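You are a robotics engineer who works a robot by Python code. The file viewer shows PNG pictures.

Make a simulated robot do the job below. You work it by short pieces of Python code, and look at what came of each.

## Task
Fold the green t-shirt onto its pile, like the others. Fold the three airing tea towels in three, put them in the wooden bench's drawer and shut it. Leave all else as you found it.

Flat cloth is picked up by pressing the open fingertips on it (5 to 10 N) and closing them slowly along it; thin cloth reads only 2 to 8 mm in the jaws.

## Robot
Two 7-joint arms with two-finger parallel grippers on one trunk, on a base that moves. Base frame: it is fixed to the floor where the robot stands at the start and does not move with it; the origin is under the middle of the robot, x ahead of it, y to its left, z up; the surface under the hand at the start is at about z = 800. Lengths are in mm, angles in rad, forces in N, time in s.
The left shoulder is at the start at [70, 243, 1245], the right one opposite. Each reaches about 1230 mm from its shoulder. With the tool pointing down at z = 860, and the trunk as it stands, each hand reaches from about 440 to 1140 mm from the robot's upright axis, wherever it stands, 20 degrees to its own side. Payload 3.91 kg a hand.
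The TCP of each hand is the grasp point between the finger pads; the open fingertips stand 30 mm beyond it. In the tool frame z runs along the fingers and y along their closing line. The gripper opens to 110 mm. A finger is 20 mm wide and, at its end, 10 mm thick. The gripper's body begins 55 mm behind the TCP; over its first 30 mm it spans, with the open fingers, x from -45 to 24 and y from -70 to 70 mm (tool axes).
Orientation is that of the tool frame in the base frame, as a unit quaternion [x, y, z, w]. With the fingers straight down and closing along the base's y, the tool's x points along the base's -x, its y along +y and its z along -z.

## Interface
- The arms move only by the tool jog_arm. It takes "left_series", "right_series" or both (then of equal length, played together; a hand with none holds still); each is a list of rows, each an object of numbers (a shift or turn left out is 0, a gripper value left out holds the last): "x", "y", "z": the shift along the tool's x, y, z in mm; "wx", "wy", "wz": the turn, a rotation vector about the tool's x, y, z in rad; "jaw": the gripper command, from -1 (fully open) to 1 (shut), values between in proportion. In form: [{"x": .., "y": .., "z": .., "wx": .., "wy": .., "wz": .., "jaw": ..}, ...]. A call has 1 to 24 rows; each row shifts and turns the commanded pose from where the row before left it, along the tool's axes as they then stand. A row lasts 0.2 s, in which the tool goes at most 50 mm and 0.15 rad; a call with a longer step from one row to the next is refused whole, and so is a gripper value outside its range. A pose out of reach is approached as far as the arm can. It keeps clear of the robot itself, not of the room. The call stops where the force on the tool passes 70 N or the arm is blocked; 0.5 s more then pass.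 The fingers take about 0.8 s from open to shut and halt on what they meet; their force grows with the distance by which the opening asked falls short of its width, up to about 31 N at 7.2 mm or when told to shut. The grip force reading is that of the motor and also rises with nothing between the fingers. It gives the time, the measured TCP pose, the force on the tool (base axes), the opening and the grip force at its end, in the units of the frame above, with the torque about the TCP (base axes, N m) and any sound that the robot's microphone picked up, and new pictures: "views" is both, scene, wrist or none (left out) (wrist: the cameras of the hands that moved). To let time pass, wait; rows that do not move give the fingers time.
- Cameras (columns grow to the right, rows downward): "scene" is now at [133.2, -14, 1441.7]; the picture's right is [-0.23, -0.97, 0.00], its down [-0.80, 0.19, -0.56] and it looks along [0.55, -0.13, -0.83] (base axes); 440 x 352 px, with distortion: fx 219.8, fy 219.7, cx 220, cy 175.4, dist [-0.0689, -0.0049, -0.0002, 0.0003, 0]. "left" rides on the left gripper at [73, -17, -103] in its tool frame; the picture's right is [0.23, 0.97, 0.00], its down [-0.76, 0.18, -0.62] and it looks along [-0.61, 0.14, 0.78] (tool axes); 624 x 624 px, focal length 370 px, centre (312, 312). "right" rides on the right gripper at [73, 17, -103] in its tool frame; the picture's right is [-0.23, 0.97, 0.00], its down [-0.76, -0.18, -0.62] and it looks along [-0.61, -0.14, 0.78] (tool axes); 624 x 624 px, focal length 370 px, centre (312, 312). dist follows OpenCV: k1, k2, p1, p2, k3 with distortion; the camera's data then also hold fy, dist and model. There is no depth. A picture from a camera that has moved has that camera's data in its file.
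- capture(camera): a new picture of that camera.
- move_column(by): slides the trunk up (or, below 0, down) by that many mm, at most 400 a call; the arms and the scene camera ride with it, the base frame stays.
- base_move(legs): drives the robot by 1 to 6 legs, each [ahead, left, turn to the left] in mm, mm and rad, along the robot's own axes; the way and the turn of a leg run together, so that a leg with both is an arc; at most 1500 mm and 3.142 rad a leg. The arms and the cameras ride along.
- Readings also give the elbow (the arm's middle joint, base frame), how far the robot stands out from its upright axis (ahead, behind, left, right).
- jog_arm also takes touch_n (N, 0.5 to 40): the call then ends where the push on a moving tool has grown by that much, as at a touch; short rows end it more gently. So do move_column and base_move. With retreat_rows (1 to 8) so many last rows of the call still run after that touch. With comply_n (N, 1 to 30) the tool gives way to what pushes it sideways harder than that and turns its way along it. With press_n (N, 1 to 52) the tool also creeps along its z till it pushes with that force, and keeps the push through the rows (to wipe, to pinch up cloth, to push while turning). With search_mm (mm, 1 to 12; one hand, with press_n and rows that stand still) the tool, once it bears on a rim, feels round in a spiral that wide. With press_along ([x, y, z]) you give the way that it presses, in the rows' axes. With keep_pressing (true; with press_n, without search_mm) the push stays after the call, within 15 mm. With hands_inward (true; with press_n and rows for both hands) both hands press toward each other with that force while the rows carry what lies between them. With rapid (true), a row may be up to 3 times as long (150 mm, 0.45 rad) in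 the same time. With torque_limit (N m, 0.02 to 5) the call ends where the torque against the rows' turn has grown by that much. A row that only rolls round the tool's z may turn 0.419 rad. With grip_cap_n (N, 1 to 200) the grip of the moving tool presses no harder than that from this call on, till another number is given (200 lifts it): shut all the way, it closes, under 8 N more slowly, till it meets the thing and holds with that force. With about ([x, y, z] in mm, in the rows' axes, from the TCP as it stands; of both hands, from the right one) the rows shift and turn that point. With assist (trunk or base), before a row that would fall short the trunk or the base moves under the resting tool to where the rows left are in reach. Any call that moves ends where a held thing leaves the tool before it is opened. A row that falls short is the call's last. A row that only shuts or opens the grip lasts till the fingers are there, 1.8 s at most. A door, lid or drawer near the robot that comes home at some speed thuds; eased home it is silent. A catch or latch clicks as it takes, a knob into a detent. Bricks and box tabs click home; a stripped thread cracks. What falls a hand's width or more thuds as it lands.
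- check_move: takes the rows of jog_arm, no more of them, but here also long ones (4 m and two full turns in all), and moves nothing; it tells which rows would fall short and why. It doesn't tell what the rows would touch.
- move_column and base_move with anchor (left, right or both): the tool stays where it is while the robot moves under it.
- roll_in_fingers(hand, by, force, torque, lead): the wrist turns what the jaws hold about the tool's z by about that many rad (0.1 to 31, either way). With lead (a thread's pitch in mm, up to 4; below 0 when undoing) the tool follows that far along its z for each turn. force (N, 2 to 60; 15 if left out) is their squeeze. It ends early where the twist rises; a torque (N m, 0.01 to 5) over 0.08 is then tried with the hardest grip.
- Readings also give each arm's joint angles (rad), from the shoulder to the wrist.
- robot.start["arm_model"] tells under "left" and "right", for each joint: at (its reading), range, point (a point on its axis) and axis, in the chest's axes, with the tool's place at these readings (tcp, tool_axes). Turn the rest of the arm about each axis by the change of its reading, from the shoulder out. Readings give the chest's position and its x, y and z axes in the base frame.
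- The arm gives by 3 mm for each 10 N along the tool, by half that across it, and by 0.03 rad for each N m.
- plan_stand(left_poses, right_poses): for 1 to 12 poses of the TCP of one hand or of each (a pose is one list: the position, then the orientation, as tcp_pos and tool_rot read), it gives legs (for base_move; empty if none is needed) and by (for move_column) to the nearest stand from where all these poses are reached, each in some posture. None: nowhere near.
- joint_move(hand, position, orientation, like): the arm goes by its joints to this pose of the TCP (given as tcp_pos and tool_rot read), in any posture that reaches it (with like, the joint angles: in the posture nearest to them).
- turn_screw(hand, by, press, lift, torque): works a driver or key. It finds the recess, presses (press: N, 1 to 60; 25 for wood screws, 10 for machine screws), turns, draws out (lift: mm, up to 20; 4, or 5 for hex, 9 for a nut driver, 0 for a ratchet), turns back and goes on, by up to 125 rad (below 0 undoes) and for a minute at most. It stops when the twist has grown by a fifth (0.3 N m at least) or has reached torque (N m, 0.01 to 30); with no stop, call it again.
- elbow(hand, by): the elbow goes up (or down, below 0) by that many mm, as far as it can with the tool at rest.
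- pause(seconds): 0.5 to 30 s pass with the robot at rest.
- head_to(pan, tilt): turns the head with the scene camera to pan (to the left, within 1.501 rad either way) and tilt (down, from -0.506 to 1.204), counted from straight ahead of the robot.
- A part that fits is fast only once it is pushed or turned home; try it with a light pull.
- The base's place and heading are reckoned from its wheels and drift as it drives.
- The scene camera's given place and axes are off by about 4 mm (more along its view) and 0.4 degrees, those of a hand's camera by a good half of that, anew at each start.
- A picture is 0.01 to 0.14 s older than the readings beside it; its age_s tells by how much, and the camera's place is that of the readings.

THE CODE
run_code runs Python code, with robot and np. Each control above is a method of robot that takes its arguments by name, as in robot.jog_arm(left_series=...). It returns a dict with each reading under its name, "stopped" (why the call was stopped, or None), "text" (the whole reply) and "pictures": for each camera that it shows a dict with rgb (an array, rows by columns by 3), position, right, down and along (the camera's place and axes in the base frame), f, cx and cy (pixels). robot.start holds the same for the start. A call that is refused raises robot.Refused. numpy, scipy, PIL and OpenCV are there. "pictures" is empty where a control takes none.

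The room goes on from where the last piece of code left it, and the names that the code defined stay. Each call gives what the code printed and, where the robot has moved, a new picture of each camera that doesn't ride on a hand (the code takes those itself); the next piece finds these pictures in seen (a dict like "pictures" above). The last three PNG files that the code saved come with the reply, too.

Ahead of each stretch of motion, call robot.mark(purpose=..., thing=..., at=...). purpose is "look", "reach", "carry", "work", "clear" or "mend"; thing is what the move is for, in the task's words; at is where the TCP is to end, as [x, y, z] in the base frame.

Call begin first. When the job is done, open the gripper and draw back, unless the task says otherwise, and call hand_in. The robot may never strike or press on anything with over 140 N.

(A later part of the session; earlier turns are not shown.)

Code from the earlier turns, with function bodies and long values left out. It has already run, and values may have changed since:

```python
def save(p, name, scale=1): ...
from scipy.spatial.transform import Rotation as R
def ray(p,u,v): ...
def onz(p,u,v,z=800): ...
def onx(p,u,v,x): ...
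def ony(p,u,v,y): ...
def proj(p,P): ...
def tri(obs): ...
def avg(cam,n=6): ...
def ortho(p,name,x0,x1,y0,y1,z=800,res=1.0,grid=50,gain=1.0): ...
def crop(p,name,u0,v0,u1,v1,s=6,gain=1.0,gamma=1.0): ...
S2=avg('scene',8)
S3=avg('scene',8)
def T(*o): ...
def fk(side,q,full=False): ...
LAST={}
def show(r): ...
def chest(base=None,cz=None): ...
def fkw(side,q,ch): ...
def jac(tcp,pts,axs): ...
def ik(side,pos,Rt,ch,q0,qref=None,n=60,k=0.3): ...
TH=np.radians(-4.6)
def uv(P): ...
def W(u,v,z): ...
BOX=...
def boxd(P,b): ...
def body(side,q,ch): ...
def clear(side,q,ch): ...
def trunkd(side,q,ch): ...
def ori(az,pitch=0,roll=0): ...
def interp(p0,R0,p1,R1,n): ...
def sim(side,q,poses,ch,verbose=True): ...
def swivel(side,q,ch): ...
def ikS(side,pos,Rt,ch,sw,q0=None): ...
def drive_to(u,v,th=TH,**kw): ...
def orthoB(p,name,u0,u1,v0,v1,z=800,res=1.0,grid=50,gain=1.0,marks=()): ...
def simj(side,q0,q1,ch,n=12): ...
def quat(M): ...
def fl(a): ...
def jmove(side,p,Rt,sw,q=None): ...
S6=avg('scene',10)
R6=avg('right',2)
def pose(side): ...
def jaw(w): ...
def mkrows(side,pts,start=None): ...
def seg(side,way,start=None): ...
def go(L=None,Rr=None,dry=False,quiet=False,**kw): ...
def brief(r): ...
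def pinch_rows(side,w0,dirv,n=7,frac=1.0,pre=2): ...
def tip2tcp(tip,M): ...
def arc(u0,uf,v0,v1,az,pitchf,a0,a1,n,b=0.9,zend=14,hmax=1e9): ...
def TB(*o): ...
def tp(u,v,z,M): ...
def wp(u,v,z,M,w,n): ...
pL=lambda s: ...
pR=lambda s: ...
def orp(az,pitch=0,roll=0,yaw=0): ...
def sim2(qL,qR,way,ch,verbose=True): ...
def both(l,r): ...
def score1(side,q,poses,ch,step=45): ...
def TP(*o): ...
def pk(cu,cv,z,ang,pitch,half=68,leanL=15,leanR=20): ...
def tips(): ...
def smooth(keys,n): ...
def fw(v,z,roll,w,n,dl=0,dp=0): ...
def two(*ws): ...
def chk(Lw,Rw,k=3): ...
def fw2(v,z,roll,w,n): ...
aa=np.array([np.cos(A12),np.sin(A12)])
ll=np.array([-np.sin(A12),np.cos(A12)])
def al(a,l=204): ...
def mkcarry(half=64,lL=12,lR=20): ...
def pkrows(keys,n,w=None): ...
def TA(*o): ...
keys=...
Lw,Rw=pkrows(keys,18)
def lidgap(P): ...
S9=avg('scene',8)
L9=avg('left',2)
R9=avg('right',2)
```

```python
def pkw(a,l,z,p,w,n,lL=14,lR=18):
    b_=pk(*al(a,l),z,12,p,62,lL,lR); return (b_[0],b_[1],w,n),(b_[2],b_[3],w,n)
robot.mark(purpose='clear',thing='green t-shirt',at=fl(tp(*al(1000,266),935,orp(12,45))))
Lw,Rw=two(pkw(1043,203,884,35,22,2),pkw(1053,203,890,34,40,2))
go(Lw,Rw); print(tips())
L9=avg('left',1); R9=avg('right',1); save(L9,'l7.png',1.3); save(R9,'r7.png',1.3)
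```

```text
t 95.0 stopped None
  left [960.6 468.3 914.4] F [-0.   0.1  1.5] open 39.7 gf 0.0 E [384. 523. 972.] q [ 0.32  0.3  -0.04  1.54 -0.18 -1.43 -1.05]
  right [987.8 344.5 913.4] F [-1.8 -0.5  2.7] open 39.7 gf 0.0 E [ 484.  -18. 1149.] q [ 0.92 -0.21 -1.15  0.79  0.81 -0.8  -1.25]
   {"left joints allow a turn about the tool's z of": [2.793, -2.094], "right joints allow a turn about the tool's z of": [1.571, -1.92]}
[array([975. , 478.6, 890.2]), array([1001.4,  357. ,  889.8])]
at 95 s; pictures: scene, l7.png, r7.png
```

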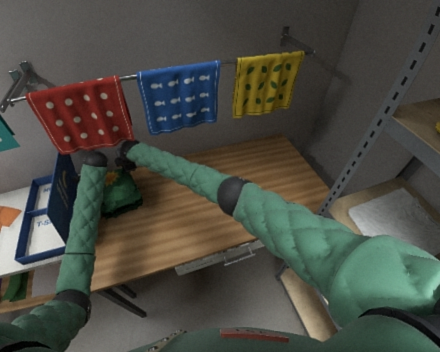

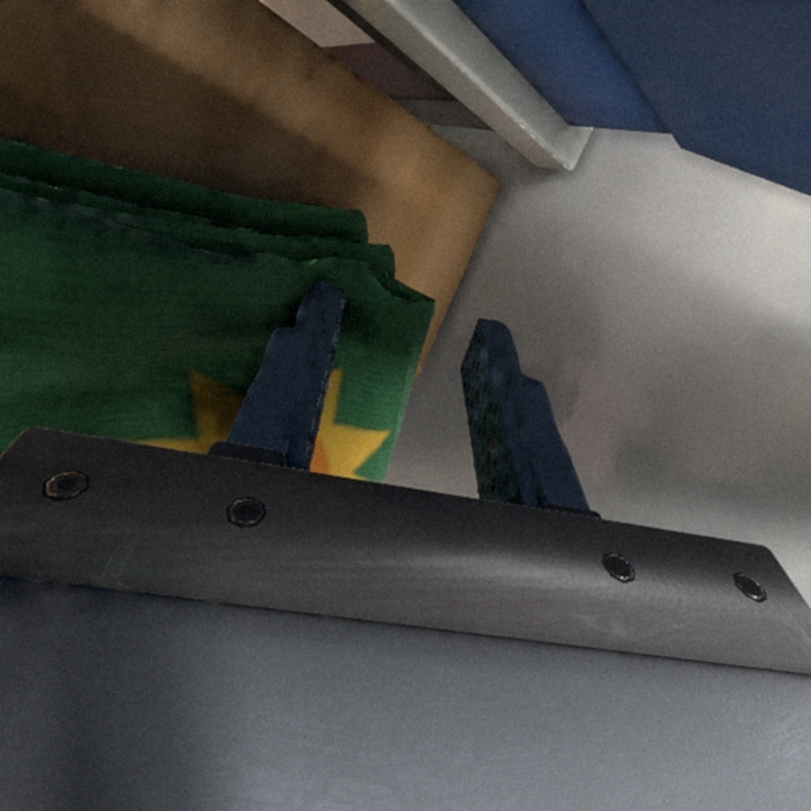

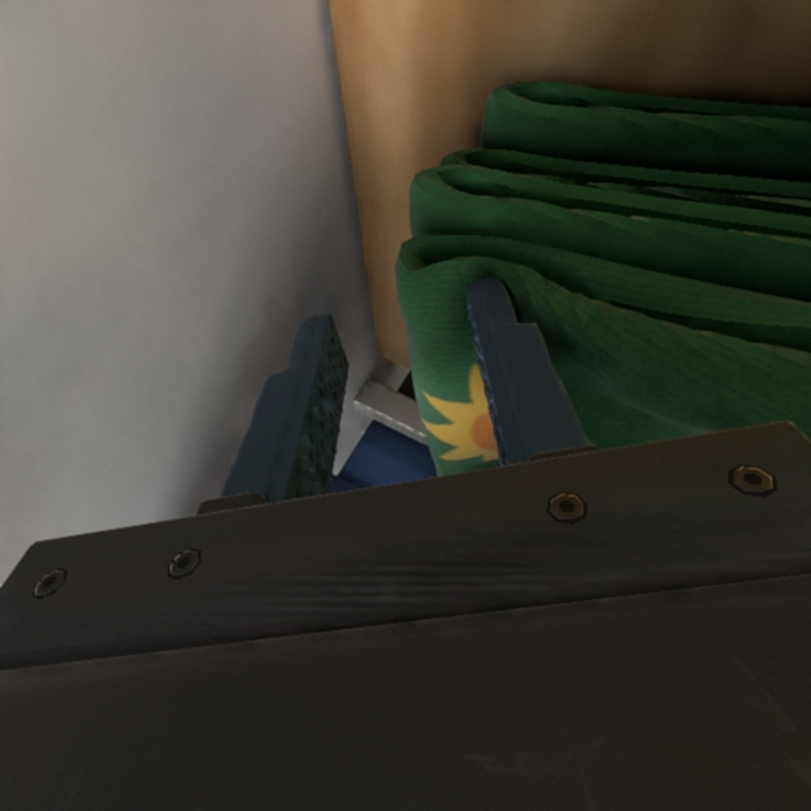

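```python
Lw,Rw=two(pkw(1035,203,925,42,40,2),pkw(930,195,960,48,40,3),pkw(830,185,985,45,40,3))
chk(Lw,Rw,2)
go(Lw,Rw); print(tips())
L9=avg('left',2); R9=avg('right',2); save(L9,'l7.png',1.3); save(R9,'r7.png',1.3)
```

```text
L [940. 463. 947.] [ 0.26  0.31 -0.04  1.65 -0.24 -1.38 -0.99] R [966. 340. 946.] [ 0.89 -0.13 -1.17  0.99  0.67 -0.76 -1.12] 
     EL [357. 531. 964.] ER [ 468.  -61. 1127.] {'l.lid': 22, 'l.towels': -4, 'r.towels': -4, 'r.trunk': 37, 'arms': 37}
L [871. 443. 969.] [ 0.14  0.3  -0.05  1.85 -0.31 -1.42 -0.95] R [898. 320. 968.] [ 0.81  0.01 -1.18  1.31  0.51 -0.83 -0.98] 
     EL [299. 539. 945.] ER [ 429. -126. 1087.] {'l.lid': 30, 'l.towels': 4, 'r.towels': -6, 'arms': 37}
L [805. 423. 988.] [ 0.05  0.28 -0.07  2.01 -0.36 -1.49 -0.94] R [832. 300. 988.] [ 0.75  0.11 -1.18  1.54  0.43 -0.92 -0.9 ] 
     EL [251. 541. 934.] ER [ 394. -172. 1062.] {'r.towels': 31, 'arms': 37}
L [ 742.  403. 1006.] [-0.02  0.26 -0.09  2.15 -0.39 -1.59 -0.96] R [ 768.  280. 1005.] [ 0.7   0.18 -1.18  1.72  0.42 -1.03 -0.85] 
     EL [214. 537. 927.] ER [ 366. -208. 1050.] {'r.towels': 37, 'arms': 37}
every row is in reach
t 97.8 stopped None
  left [ 740.2  401.4 1005.3] F [ 0.8  0.3 -0.3] open 40.0 gf 0.2 E [212. 538. 925.] q [-0.02  0.26 -0.1   2.15 -0.4  -1.58 -0.95]
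  right [ 766.   279.7 1007. ] F [-1.5 -0.2  1.5] open 40.0 gf 0.1 E [ 365. -208. 1047.] q [ 0.7   0.19 -1.18  1.74  0.4  -1.04 -0.85]
   {"left joints allow a turn about the tool's z of": [3.142, -1.047], "right joints allow a turn about the tool's z of": [1.396, -2.967]}
[array([759. , 412.9, 984.9]), array([783.8, 292.9, 986.8])]
at 98 s; pictures: scene, l7.png, r7.png
```

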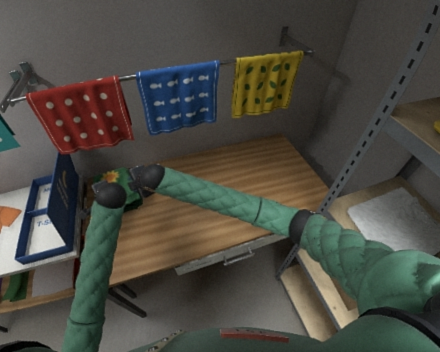

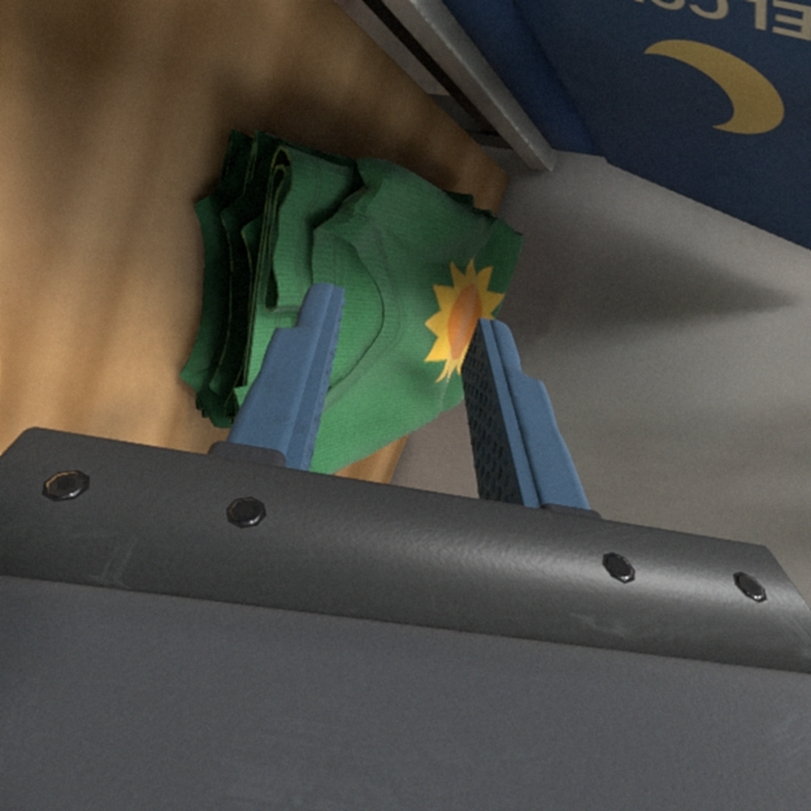

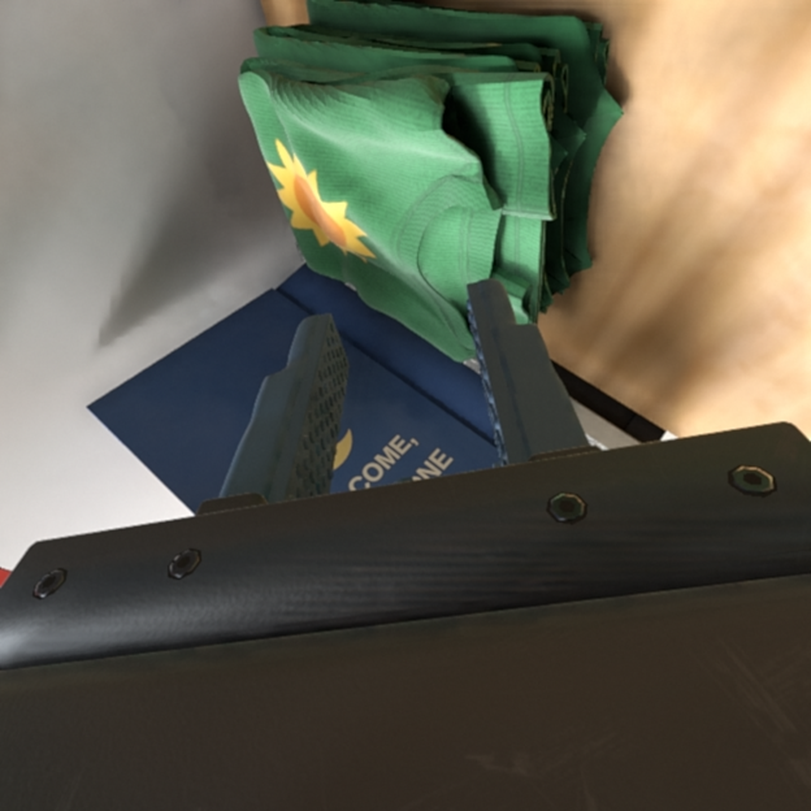

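```python
print('collar tip L',TA((L9,314,229),(R9,519,322)))
print('collar tip R / neck',TA((L9,383,320),(R9,421,258)))
print('sun centre',TA((L9,464,318),(R9,313,207)))
print('hem corner L',TA((L9,279,147),(R9,535,330)))
print('hem corner R',TA((L9,240,398),(R9,547,73)))
print('shoulder L',TA((L9,360,160),(R9,470,360)))
print('fold corner L',TA((L9,522,236),(R9,305,262)))
orthoB(R9,'or.png',760,1100,260,560,res=0.4,grid=20,z=875)
orthoB(L9,'ol.png',760,1100,260,560,res=0.4,grid=20,z=875,gain=1.4)
crop(R9,'c.png',170,0,490,300,s=3,gain=1.1)
```

```text
collar tip L (array([799., 432., 874.]), 'a,l', array([871., 257.]), np.float64(8.6))
collar tip R / neck (array([861., 400., 889.]), 'a,l', array([926., 212.]), np.float64(0.7))
sun centre (array([961., 416., 885.]), 'a,l', array([1027.,  207.]), np.float64(2.7))
hem corner L (array([791., 464., 847.]), 'a,l', array([871., 290.]), np.float64(1.3))
hem corner R (array([835., 316., 817.]), 'a,l', array([882., 135.]), np.float64(1.1))
shoulder L (array([812., 471., 889.]), 'a,l', array([893., 292.]), np.float64(6.0))
fold corner L (array([991., 489., 889.]), 'a,l', array([1071.,  272.]), np.float64(2.7))
at 98 s; pictures: or.png, ol.png, c.png
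```

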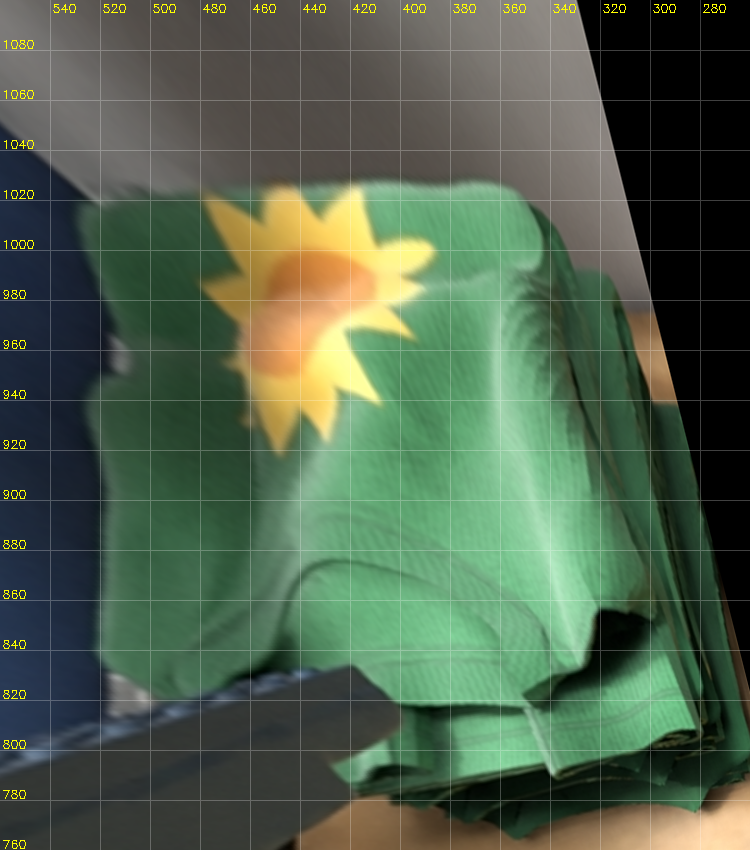

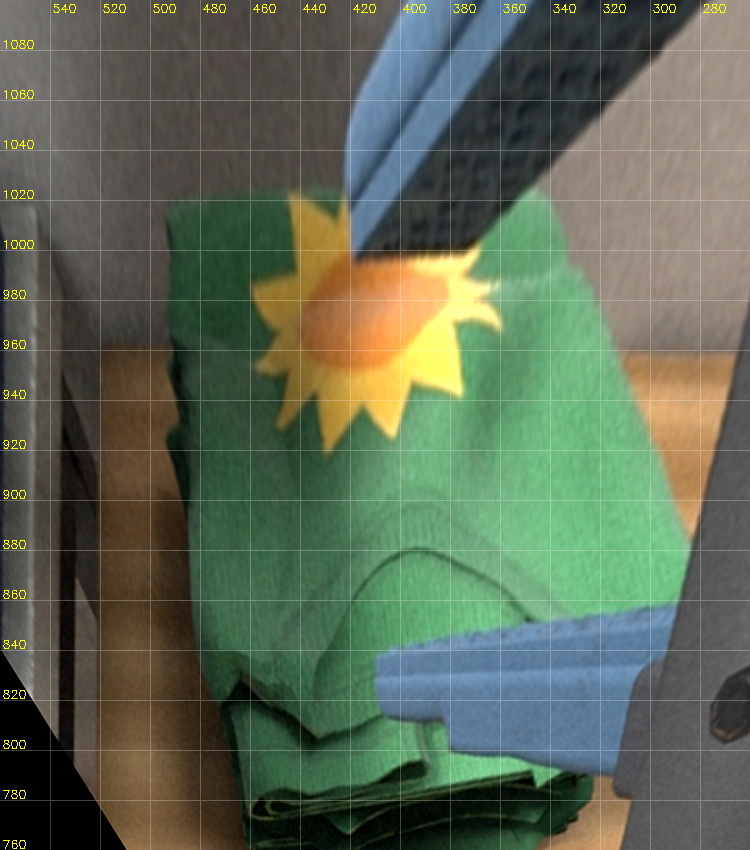

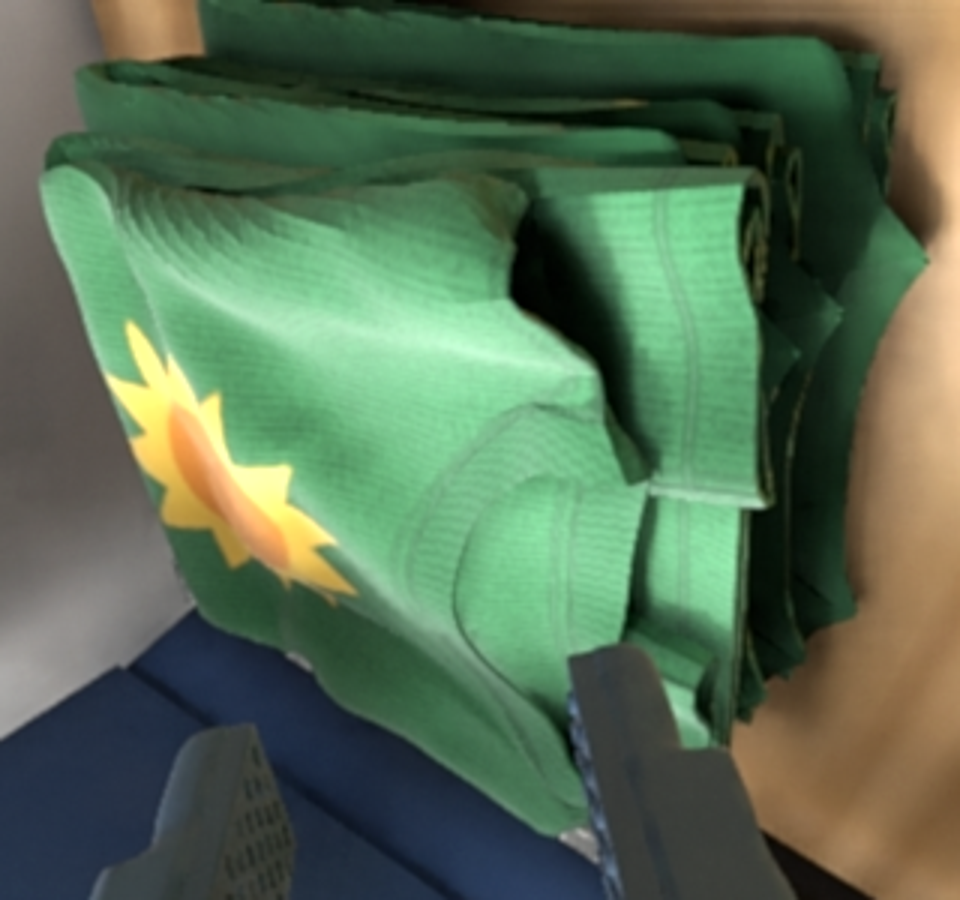

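```python
def pkw(a,l,z,p,w,n,lL=14,lR=18,half=60):
    b_=pk(*al(a,l),z,12,p,half,lL,lR); return (b_[0],b_[1],w,n),(b_[2],b_[3],w,n)
robot.mark(purpose='work',thing='green t-shirt, smooth it on the pile',at=fl(tp(*al(915,262),886,orp(12,38))))
Lw,Rw=two(pkw(925,203,935,40,40,4),pkw(947,204,905,38,40,2),pkw(947,204,886,38,40,3))
go(Lw,Rw); print(tips())
L9=avg('left',1); R9=avg('right',1); save(L9,'l7.png',1.3); save(R9,'r7.png',1.3)
```

```text
t 100.1 stopped None
  left [854.6 444.  912.7] F [1.4 1.4 9.4] open 39.0 gf 0.0 E [287. 531. 938.] q [ 0.12  0.27 -0.04  1.79 -0.26 -1.45 -0.98]
  right [881.1 324.5 912.5] F [-0.2 -1.7 11. ] open 39.0 gf 0.0 E [ 424. -111. 1076.] q [ 0.78 -0.01 -1.19  1.24  0.58 -0.87 -1.  ]
   {"left joints allow a turn about the tool's z of": [2.967, -1.396], "right joints allow a turn about the tool's z of": [1.396, -2.967]}
[array([870.5, 454.8, 889.7]), array([896.4, 337.3, 890.1])]
at 100 s; pictures: scene, l7.png, r7.png
```

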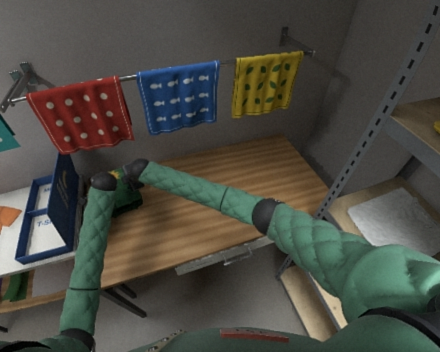

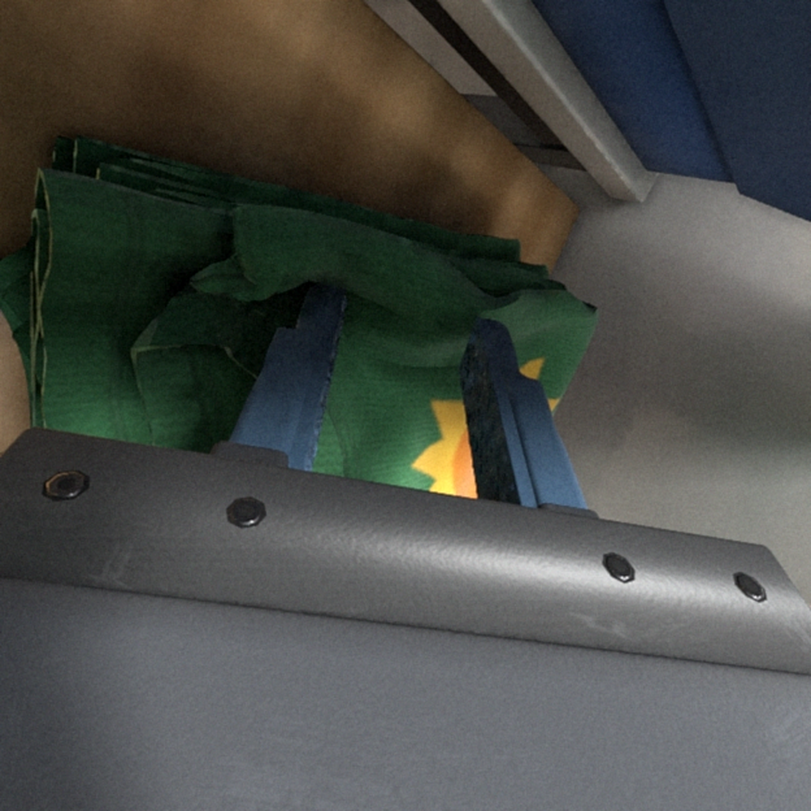

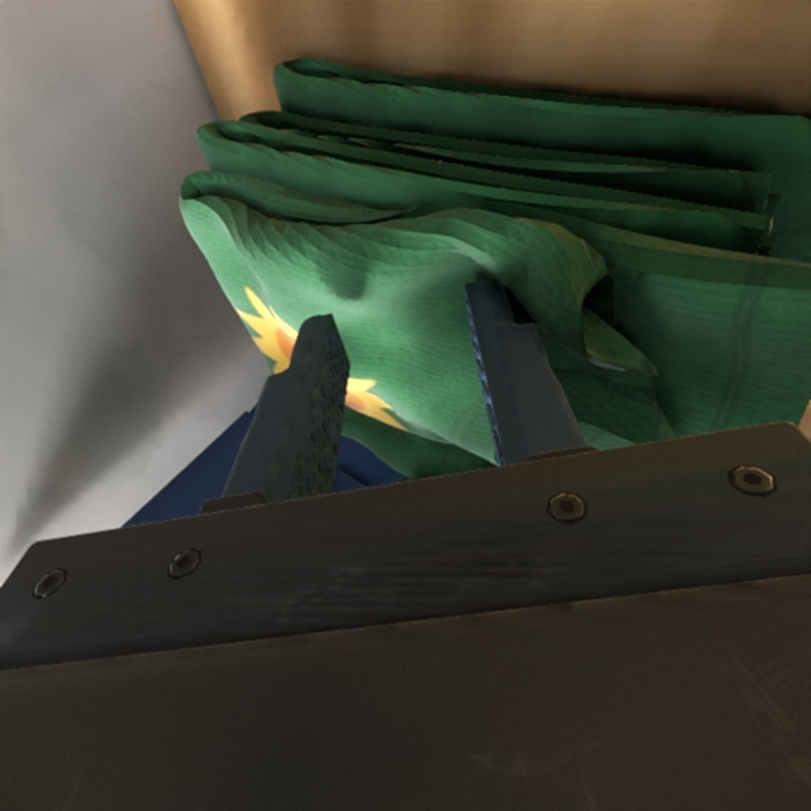

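```python
def shift(dL=None,dR=None,n=1,w=None,**kw):
    a={}
    for s,d in(('left',dL),('right',dR)):
        if d is not None:
            p,M=pose(s); a['L' if s=='left' else 'Rr']=seg(s,[(p+W(*d),M,w,n)])
    return go(**a,**kw)
shift((0,0,4),(0,0,4.5)); print(tips())
```

```text
t 100.7 stopped None
  left [855.5 444.2 914.1] F [0.1 0.8 4. ] open 39.7 gf 0.1 E [288. 531. 938.] q [ 0.13  0.28 -0.04  1.8  -0.26 -1.46 -0.99]
  right [881.8 324.8 913.9] F [-0.8 -1.   5.2] open 39.4 gf 0.0 E [ 424. -112. 1077.] q [ 0.78 -0.01 -1.19  1.25  0.58 -0.88 -1.  ]
   {"left joints allow a turn about the tool's z of": [2.967, -1.396], "right joints allow a turn about the tool's z of": [1.396, -2.967]}
[array([871.3, 455. , 891. ]), array([897.1, 337.5, 891.5])]
at 101 s; pictures: scene
```

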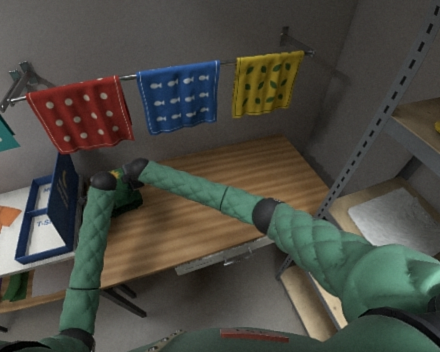

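```python
def rel(side,steps):
    p,M=pose(side); out=[]
    for (d,n,w) in steps:
        for i in range(n): p=p+W(*d)/n; out.append((p.copy(),M,w))
    return out
st_=[((0,0,2.6),1,None),((*(-28*aa),0),5,None)]
go(rel('left',st_),rel('right',st_)); print(tips())
L9=avg('left',1); R9=avg('right',1); save(L9,'l7.png',1.3); save(R9,'r7.png',1.3)
```

```text
t 103.1 stopped None
  left [829.3 438.2 915.1] F [0.4 0.3 1. ] open 39.7 gf 0.1 E [267. 533. 934.] q [ 0.08  0.27 -0.04  1.85 -0.27 -1.48 -0.98]
  right [854.5 319.4 915.4] F [-0.5  0.1  2.6] open 39.7 gf 0.1 E [ 410. -130. 1065.] q [ 0.75  0.03 -1.2   1.34  0.55 -0.91 -0.96]
   {"left joints allow a turn about the tool's z of": [2.967, -1.222], "right joints allow a turn about the tool's z of": [1.396, -2.967]}
[array([845.2, 449. , 892. ]), array([869.9, 332.1, 893. ])]
at 103 s; pictures: scene, l7.png, r7.png
```

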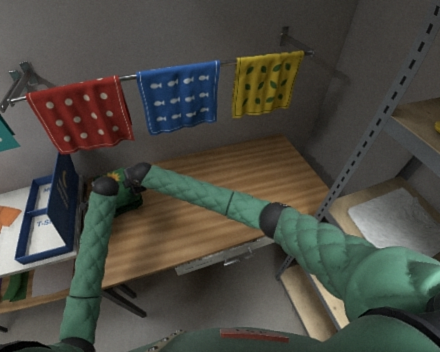

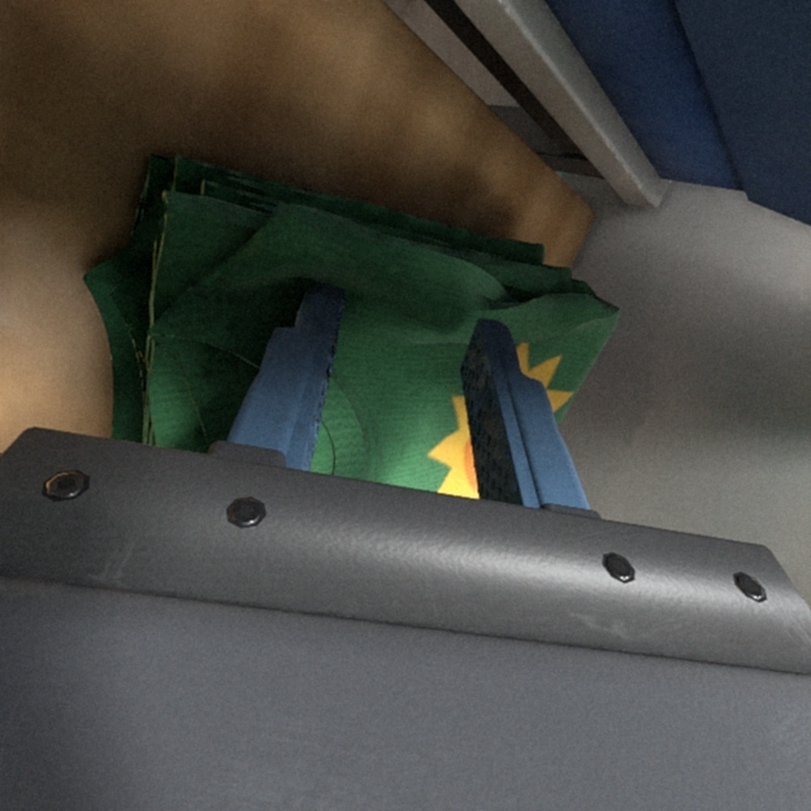

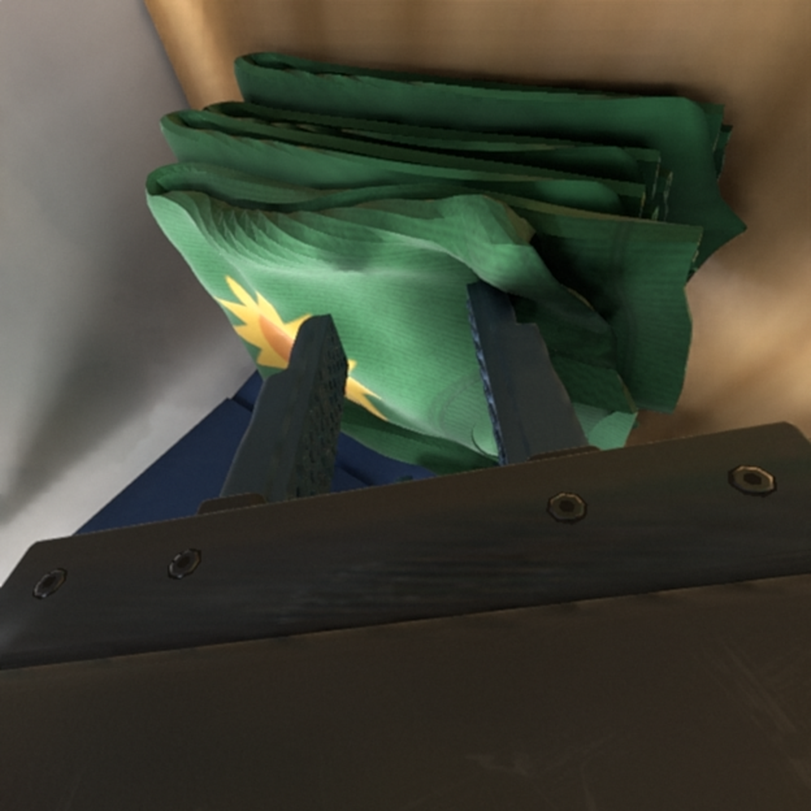

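```python
robot.mark(purpose='clear',thing='green t-shirt',at=fl(tp(*al(820,250),990,orp(12,42))))
Lw,Rw=two(pkw(915,204,925,38,40,2),pkw(820,188,990,42,40,4))
go(Lw,Rw); print(tips())
L9=avg('left',2); R9=avg('right',2); save(L9,'l7.png',1.3); save(R9,'r7.png',1.3)
orthoB(R9,'or.png',760,1100,260,560,res=0.4,grid=20,z=878)
```

```text
t 105.4 stopped None
  left [ 732.2  402.2 1011.2] F [ 0.6  0.1 -0.4] open 40.0 gf 0.1 E [215. 534. 926.] q [-0.01  0.25 -0.09  2.17 -0.36 -1.65 -0.98]
  right [ 757.9  282.7 1012. ] F [-1.4 -0.2  1.6] open 40.0 gf 0.2 E [ 372. -207. 1053.] q [ 0.71  0.18 -1.18  1.75  0.44 -1.1  -0.83]
   {"left joints allow a turn about the tool's z of": [3.142, -1.047], "right joints allow a turn about the tool's z of": [1.571, -2.967]}
[array([749.8, 413.4, 989.6]), array([774.6, 295.5, 990.7])]
at 105 s; pictures: scene, l7.png, r7.png, or.png
```

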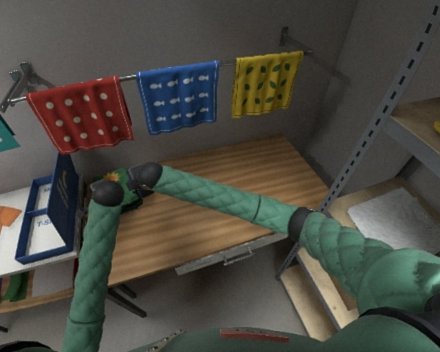

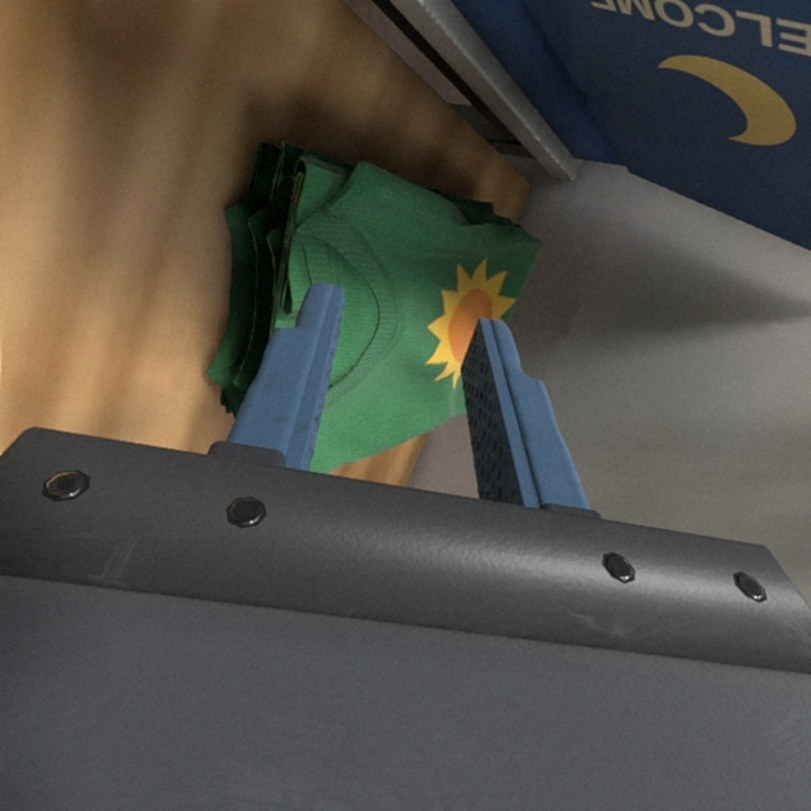

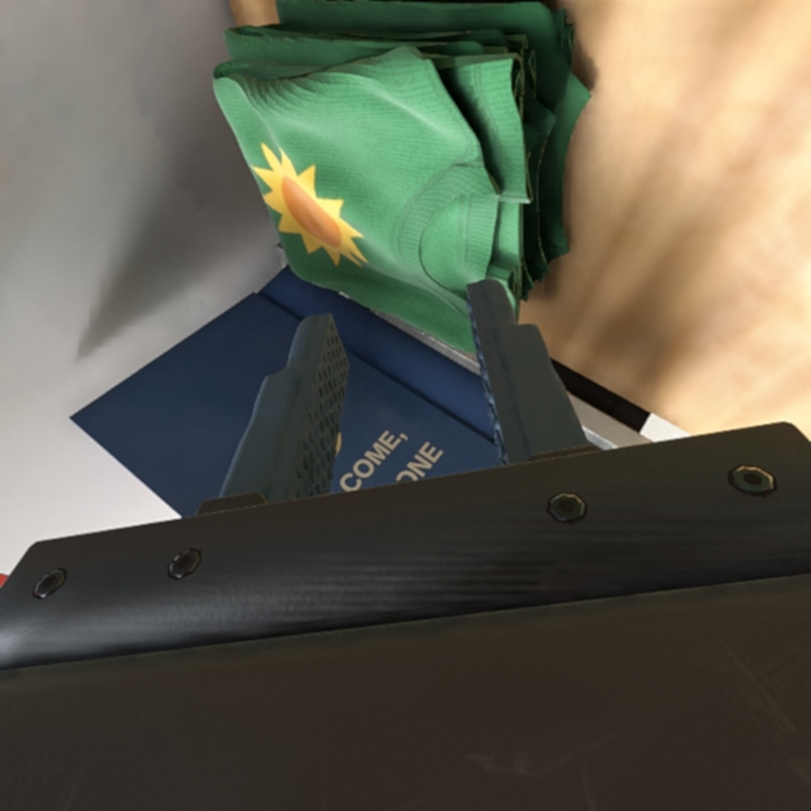

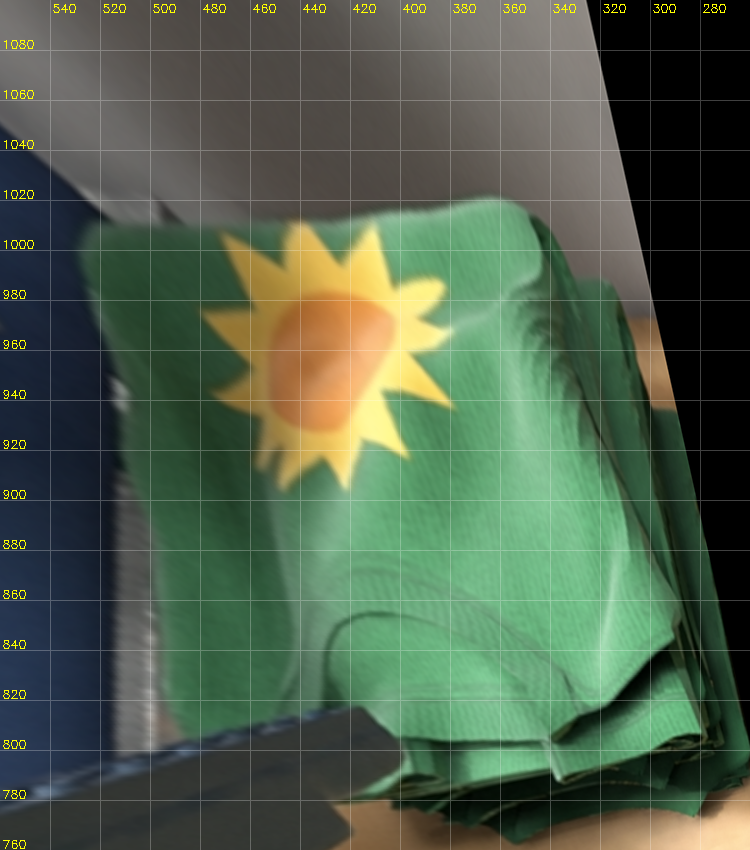

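```python
crop(S6,'c6.png',185,235,315,280,s=9,gain=1.5)
save(R6,'r6.png',1.5)
a_=proj(R6,W(480,-33,800))[0]; b_=proj(R6,W(480,-138,800))[0]; print(a_,b_)
```

```text
[459.22 310.97] [462.1  154.44]
at 105 s; pictures: c6.png, r6.png
```

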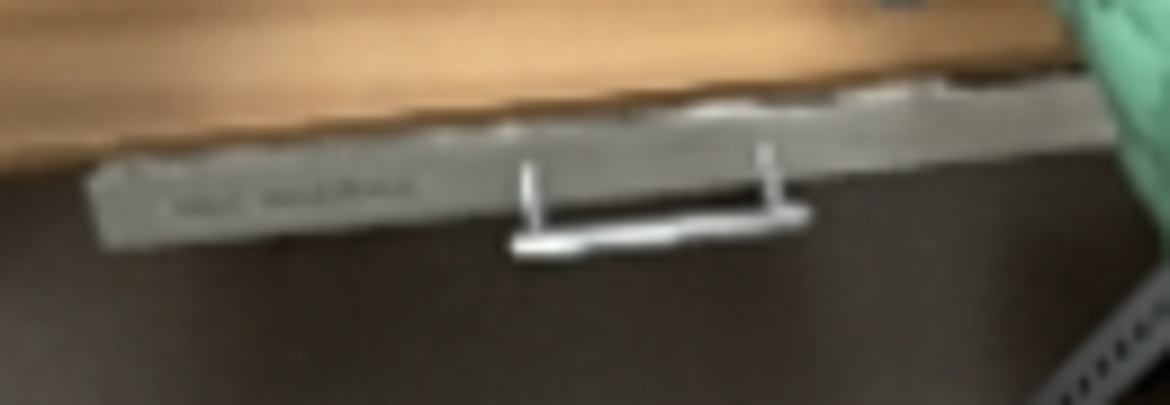

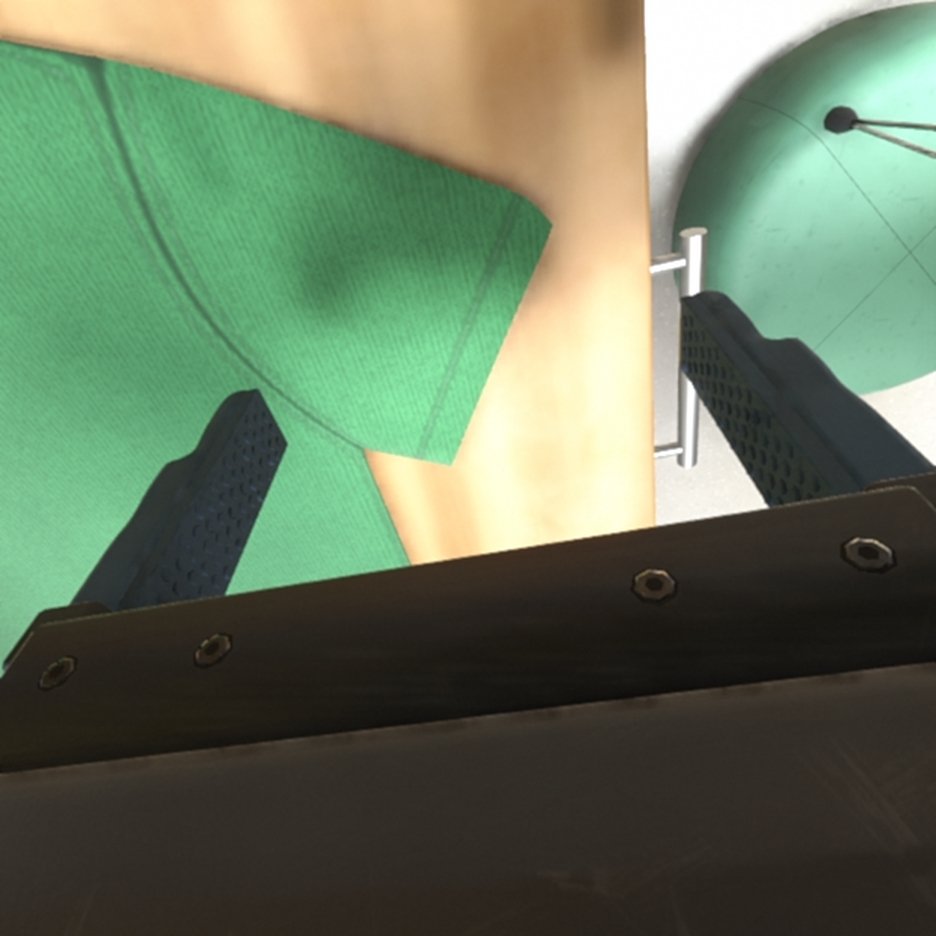

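```python
print('handle L',TP((S6,185+511/9,235+247/9),(R6,688/1.5,466/1.5)))
print('handle R',TP((S6,185+810/9,235+213/9),(R6,693/1.5,232/1.5)))
for n,(u_,v_) in dict(TL=(85,178),BL=(103,250),postL=(527,162)).items():
    o,d=ray(S6,185+u_/9,235+v_/9); o=uv(o); d=uv(d)
    print(n,[np.round(o+d*(uu-o[0])/d[0]) for uu in(485,495,505)])
o,d=ray(S2,543/3,825/3); o=uv(o); d=uv(d); print('TR',[np.round(o+d*(uu-o[0])/d[0]) for uu in(485,495,505)])
```

```text
handle L (array([453.,  36., 719.]), np.float64(1.9))
handle R (array([ 453., -109.,  717.]), np.float64(1.4))
TL [array([485., 230., 769.]), array([495., 232., 743.]), array([505., 234., 718.])]
BL [array([485., 230., 673.]), array([495., 232., 645.]), array([505., 234., 617.])]
postL [array([485.,  23., 736.]), array([495.,  20., 709.]), array([505.,  16., 683.])]
TR [array([ 485., -294.,  774.]), array([ 495., -300.,  755.]), array([ 505., -307.,  736.])]
at 105 s; pictures: none, as the robot has not moved
```

```python
x0,y0,h0=LAST['robot x, y, heading']; b=W(-90,140,0)
for a_ in np.linspace(0,1,5):
    ch=chest([x0+(b[0]-x0)*a_,y0+(b[1]-y0)*a_,h0+(TH-h0)*a_],1450)
    print([{k:int(v) for k,v in clear(s,LAST[s+'_joint angles'],ch).items() if v<80} for s in('left','right')])
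MD=ori(180,60)
for sw in(15,25):
    qR=ikS('right',W(385,-37,757),MD,ch,sw); print(qR)
    sim('right',qR,[(W(440,-37,725),MD),(W(290,-37,725),MD),(W(190,-37,725),MD),(W(120,-37,725),MD)],ch)
simj('right',LAST['right_joint angles'],ikS('right',W(385,-37,757),MD,ch,18),ch,10)
```

```text
[{'towels': 77}, {'towels': 59}]
[{'lid': 75}, {}]
[{'lid': 70}, {}]
[{'lid': 54}, {}]
[{}, {}]
[-0.46  0.34 -0.41  1.97 -0.74 -0.59 -0.56]
r [440. -37. 725.] q [-0.35  0.32 -0.42  1.84 -0.71 -0.56 -0.56] E [-165. -258.  951.] jm 0.57 {'shelf': 39, 'bench': 61, 'drawer': 20} 
r [290. -37. 725.] q [-0.64  0.26 -0.33  1.96 -0.97 -0.45 -0.44] E [-308. -230. 1008.] jm 0.51 {'shelf': 50, 'drawer': 24, 'trunk': 29} 
r [190. -37. 725.] q [-0.85  0.14 -0.23  1.99 -1.26 -0.28 -0.26] E [-400. -172. 1069.] jm 0.30 {'trunk': 2} 
r [120. -37. 725.] q [-0.97  0.1  -0.2   1.99 -1.72 -0.23  0.15] E [-445. -150. 1116.] jm 0.18 {'trunk': 2} 
[-0.39  0.46 -0.54  1.97 -0.79 -0.7  -0.38]
r [440. -37. 725.] q [-0.28  0.43 -0.55  1.84 -0.76 -0.66 -0.38] E [-130. -311.  962.] jm 0.57 {'shelf': -17, 'bench': 61, 'drawer': 20} 
r [290. -37. 725.] q [-0.56  0.43 -0.5   1.96 -1.03 -0.61 -0.23] E [-260. -311. 1010.] jm 0.55 {'shelf': -6, 'drawer': 24, 'trunk': 38} 
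r [190. -37. 725.] q [-0.74  0.42 -0.48  1.99 -1.28 -0.58 -0.04] E [-336. -307. 1059.] jm 0.41 {'shelf': -3, 'trunk': 2} 
r [120. -37. 725.] q [-0.85  0.43 -0.49  1.99 -1.48 -0.6   0.13] E [-374. -312. 1096.] jm 0.30 {'shelf': -4, 'trunk': 2} 
[ 598.  401. 1011.] E [ 342. -168. 1052.] {'trunk': 80}
[598. 371. 983.] E [ 289. -181. 1012.] {'trunk': 79}
[594. 334. 952.] E [ 233. -194.  979.] {'trunk': 80}
[585. 290. 919.] E [ 172. -207.  954.] {'trunk': 84}
[570. 241. 885.] E [ 109. -220.  937.] {'shelf': 87, 'bench': 58, 'drawer': 78, 'trunk': 88}
[546. 187. 852.] E [  45. -233.  928.] {'shelf': 73, 'bench': 30, 'drawer': 43}
[516. 131. 821.] E [ -20. -247.  927.] {'shelf': 60, 'bench': 46, 'drawer': 11}
[478.  74. 794.] E [ -84. -260.  935.] {'shelf': 46, 'bench': 70, 'drawer': 16, 'trunk': 86}
[434.  18. 772.] E [-147. -274.  951.] {'shelf': 33, 'bench': 83, 'drawer': 59, 'trunk': 80}
[385. -37. 757.] E [-206. -287.  975.] {'shelf': 19, 'drawer': 74, 'trunk': 81}
at 105 s; pictures: none, as the robot has not moved
```

```python
print('black leg at left',uv(onz(S3,3,203,0)))
robot.mark(purpose='look',thing='room behind, before backing for the drawer',at=fl(pose('right')[0]))
r=robot.head_to(pan=-1.5,tilt=0.45); LAST.update(r)
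SB=avg('scene',6); save(SB,'sb.png',3)
for px in((0,175),(439,175),(439,100),(439,300)): print(px,uv(ray(SB,*px)[1]))
```

```text
black leg at left [-823.25 2092.5     0.  ]
(0, 175) [ 0.62 -0.72 -0.3 ]
(439, 175) [-0.83 -0.47 -0.29]
(439, 100) [-0.83 -0.56 -0.05]
(439, 300) [-0.75 -0.25 -0.61]
at 107 s; pictures: scene, sb.png
```

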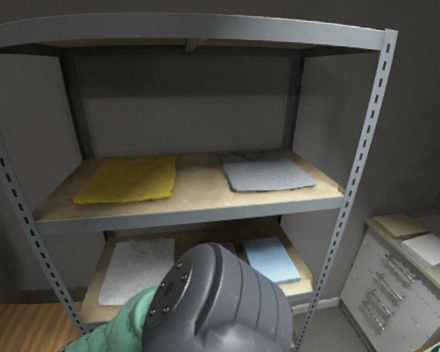

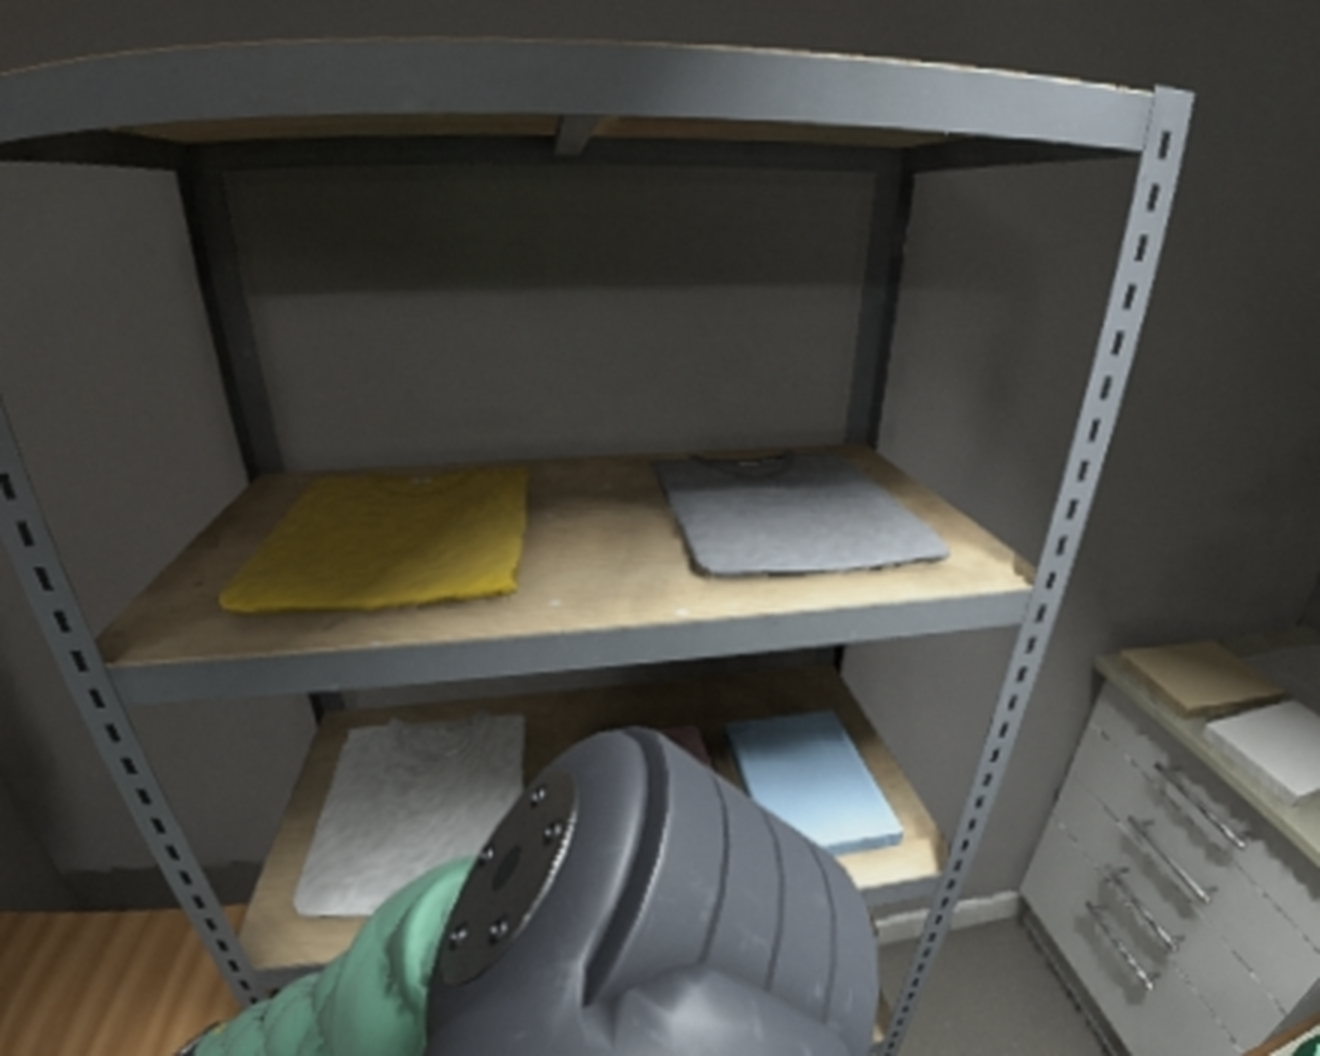

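```python
print('cabinet foot',uv(onz(SB,1020/3,905/3,0)),uv(onz(SB,1115/3,1045/3,0)))
print('skirting',uv(onz(SB,900/3,940/3,0)))
print('cab top edge',uv(onz(SB,1097/3,660/3,880)),uv(onz(SB,1319/3,850/3,880)))
for px in((1165,145),(1040,610),(905,1020),(8,487),(235,985)):
    o,d=ray(SB,px[0]/3,px[1]/3); o=uv(o); d=uv(d); print(px,np.round(o+d*(-365-o[1])/d[1]))
```

```text
cabinet foot [-1110.59  -824.71     0.  ] [-1113.53  -433.26    -0.  ]
skirting [-733.23 -803.34    0.  ]
cab top edge [-1002.61  -796.85   880.  ] [-1009.76  -300.84   880.  ]
(1165, 145) [-388. -365. 1753.]
(1040, 610) [-386. -365. 1348.]
(905, 1020) [-398. -365.  594.]
(8, 487) [ 450. -365. 1532.]
(235, 985) [ 464. -365.  939.]
at 107 s; pictures: none, as the robot has not moved
```

```python
BOX['shelf']=((-410,455),(-900,-362),(0,2000))
robot.mark(purpose='reach',thing="bench's drawer handle",at=fl(W(443,-37,728)))
drive_to(-110,140,TH)
r=robot.head_to(pan=-0.08,tilt=0.8); LAST.update(r)
S10=avg('scene',10); save(S10,'s10.png',3)
ch=chest(); print(swivel('right',LAST['right_joint angles'],ch))
MD=ori(180,45)
MD=R.from_rotvec(np.radians(-15)*MD[:,1]).as_matrix()@MD; print(uv(MD[:,2]))
sim('right',LAST['right_joint angles'],[(W(440,130,930),MD),(W(370,-30,800),MD),(W(443,-37,728),MD),(W(290,-37,728),MD),(W(190,-37,728),MD),(W(120,-37,728),MD)],ch)
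```

```text
leg [-128.45181672453631, -72.86974630292639, 0.24871485440826085]
t 113.2 stopped stopped in leg 1: the robot was blocked (the scanner: something stands in the base's way); the commanded pose is now the measured one
  left tcp [603.1, 453.9, 1010.9] rot [0.501, 0.78, 0.357, 0.114] F [0.6, 0.2, 0.0] open 40.0 gf 0.1
     q [-0.012, 0.25, -0.089, 2.168, -0.365, -1.644, -0.984] elbow [73.0, 518.0, 926.0]
  right tcp [644.0, 338.5, 1012.1] rot [0.784, -0.49, 0.087, -0.37] F [-1.3, -0.4, 1.3] open 40.0 gf 0.0
     q [0.714, 0.183, -1.18, 1.749, 0.445, -1.096, -0.829] elbow [323.0, -196.0, 1053.0]
   {'trunk travel left (down, up)': [-896.0, 44.0], 'robot x, y, heading': [-72.8, 159.3, -0.12], 'chest position': [-60.3, 161.2, 1450.1], 'stops so far': 1, 'stopped in leg 1': "the robot was blocked (the scanner: something stands in the base's way); the commanded pose is now the measured one"}
46.092755465922274
[ 0.68  0.26 -0.68]
r [440. 130. 930.] q [ 0.28  0.6  -1.11  2.21 -0.1  -1.21 -0.42] E [ 107. -378. 1008.] jm 0.30 {'shelf': -55} 
r [370. -30. 800.] q [ 0.05  0.89 -1.07  2.12 -0.29 -0.8  -0.22] E [  -5. -495. 1086.] jm 0.30 {'shelf': -59} 
r [443. -37. 728.] q [ 0.14  0.8  -1.08  1.88 -0.24 -0.67 -0.24] E [  33. -461. 1056.] jm 0.43 {'shelf': -58, 'bench': 32, 'drawer': 21} 
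r [290. -37. 728.] q [-0.13  0.86 -1.04  2.03 -0.53 -0.71 -0.1 ] E [ -73. -482. 1075.] jm 0.48 {'shelf': -58, 'bench': 46, 'drawer': 21} 
r [190. -37. 728.] q [-0.32  0.89 -1.02  2.08 -0.75 -0.72  0.02] E [-137. -489. 1097.] jm 0.43 {'shelf': -58, 'trunk': 48} 
r [120. -37. 728.] q [-0.44  0.9  -1.02  2.09 -0.92 -0.74  0.11] E [-177. -491. 1114.] jm 0.42 {'shelf': -58, 'trunk': 27}
at 115 s; pictures: scene, s10.png
```

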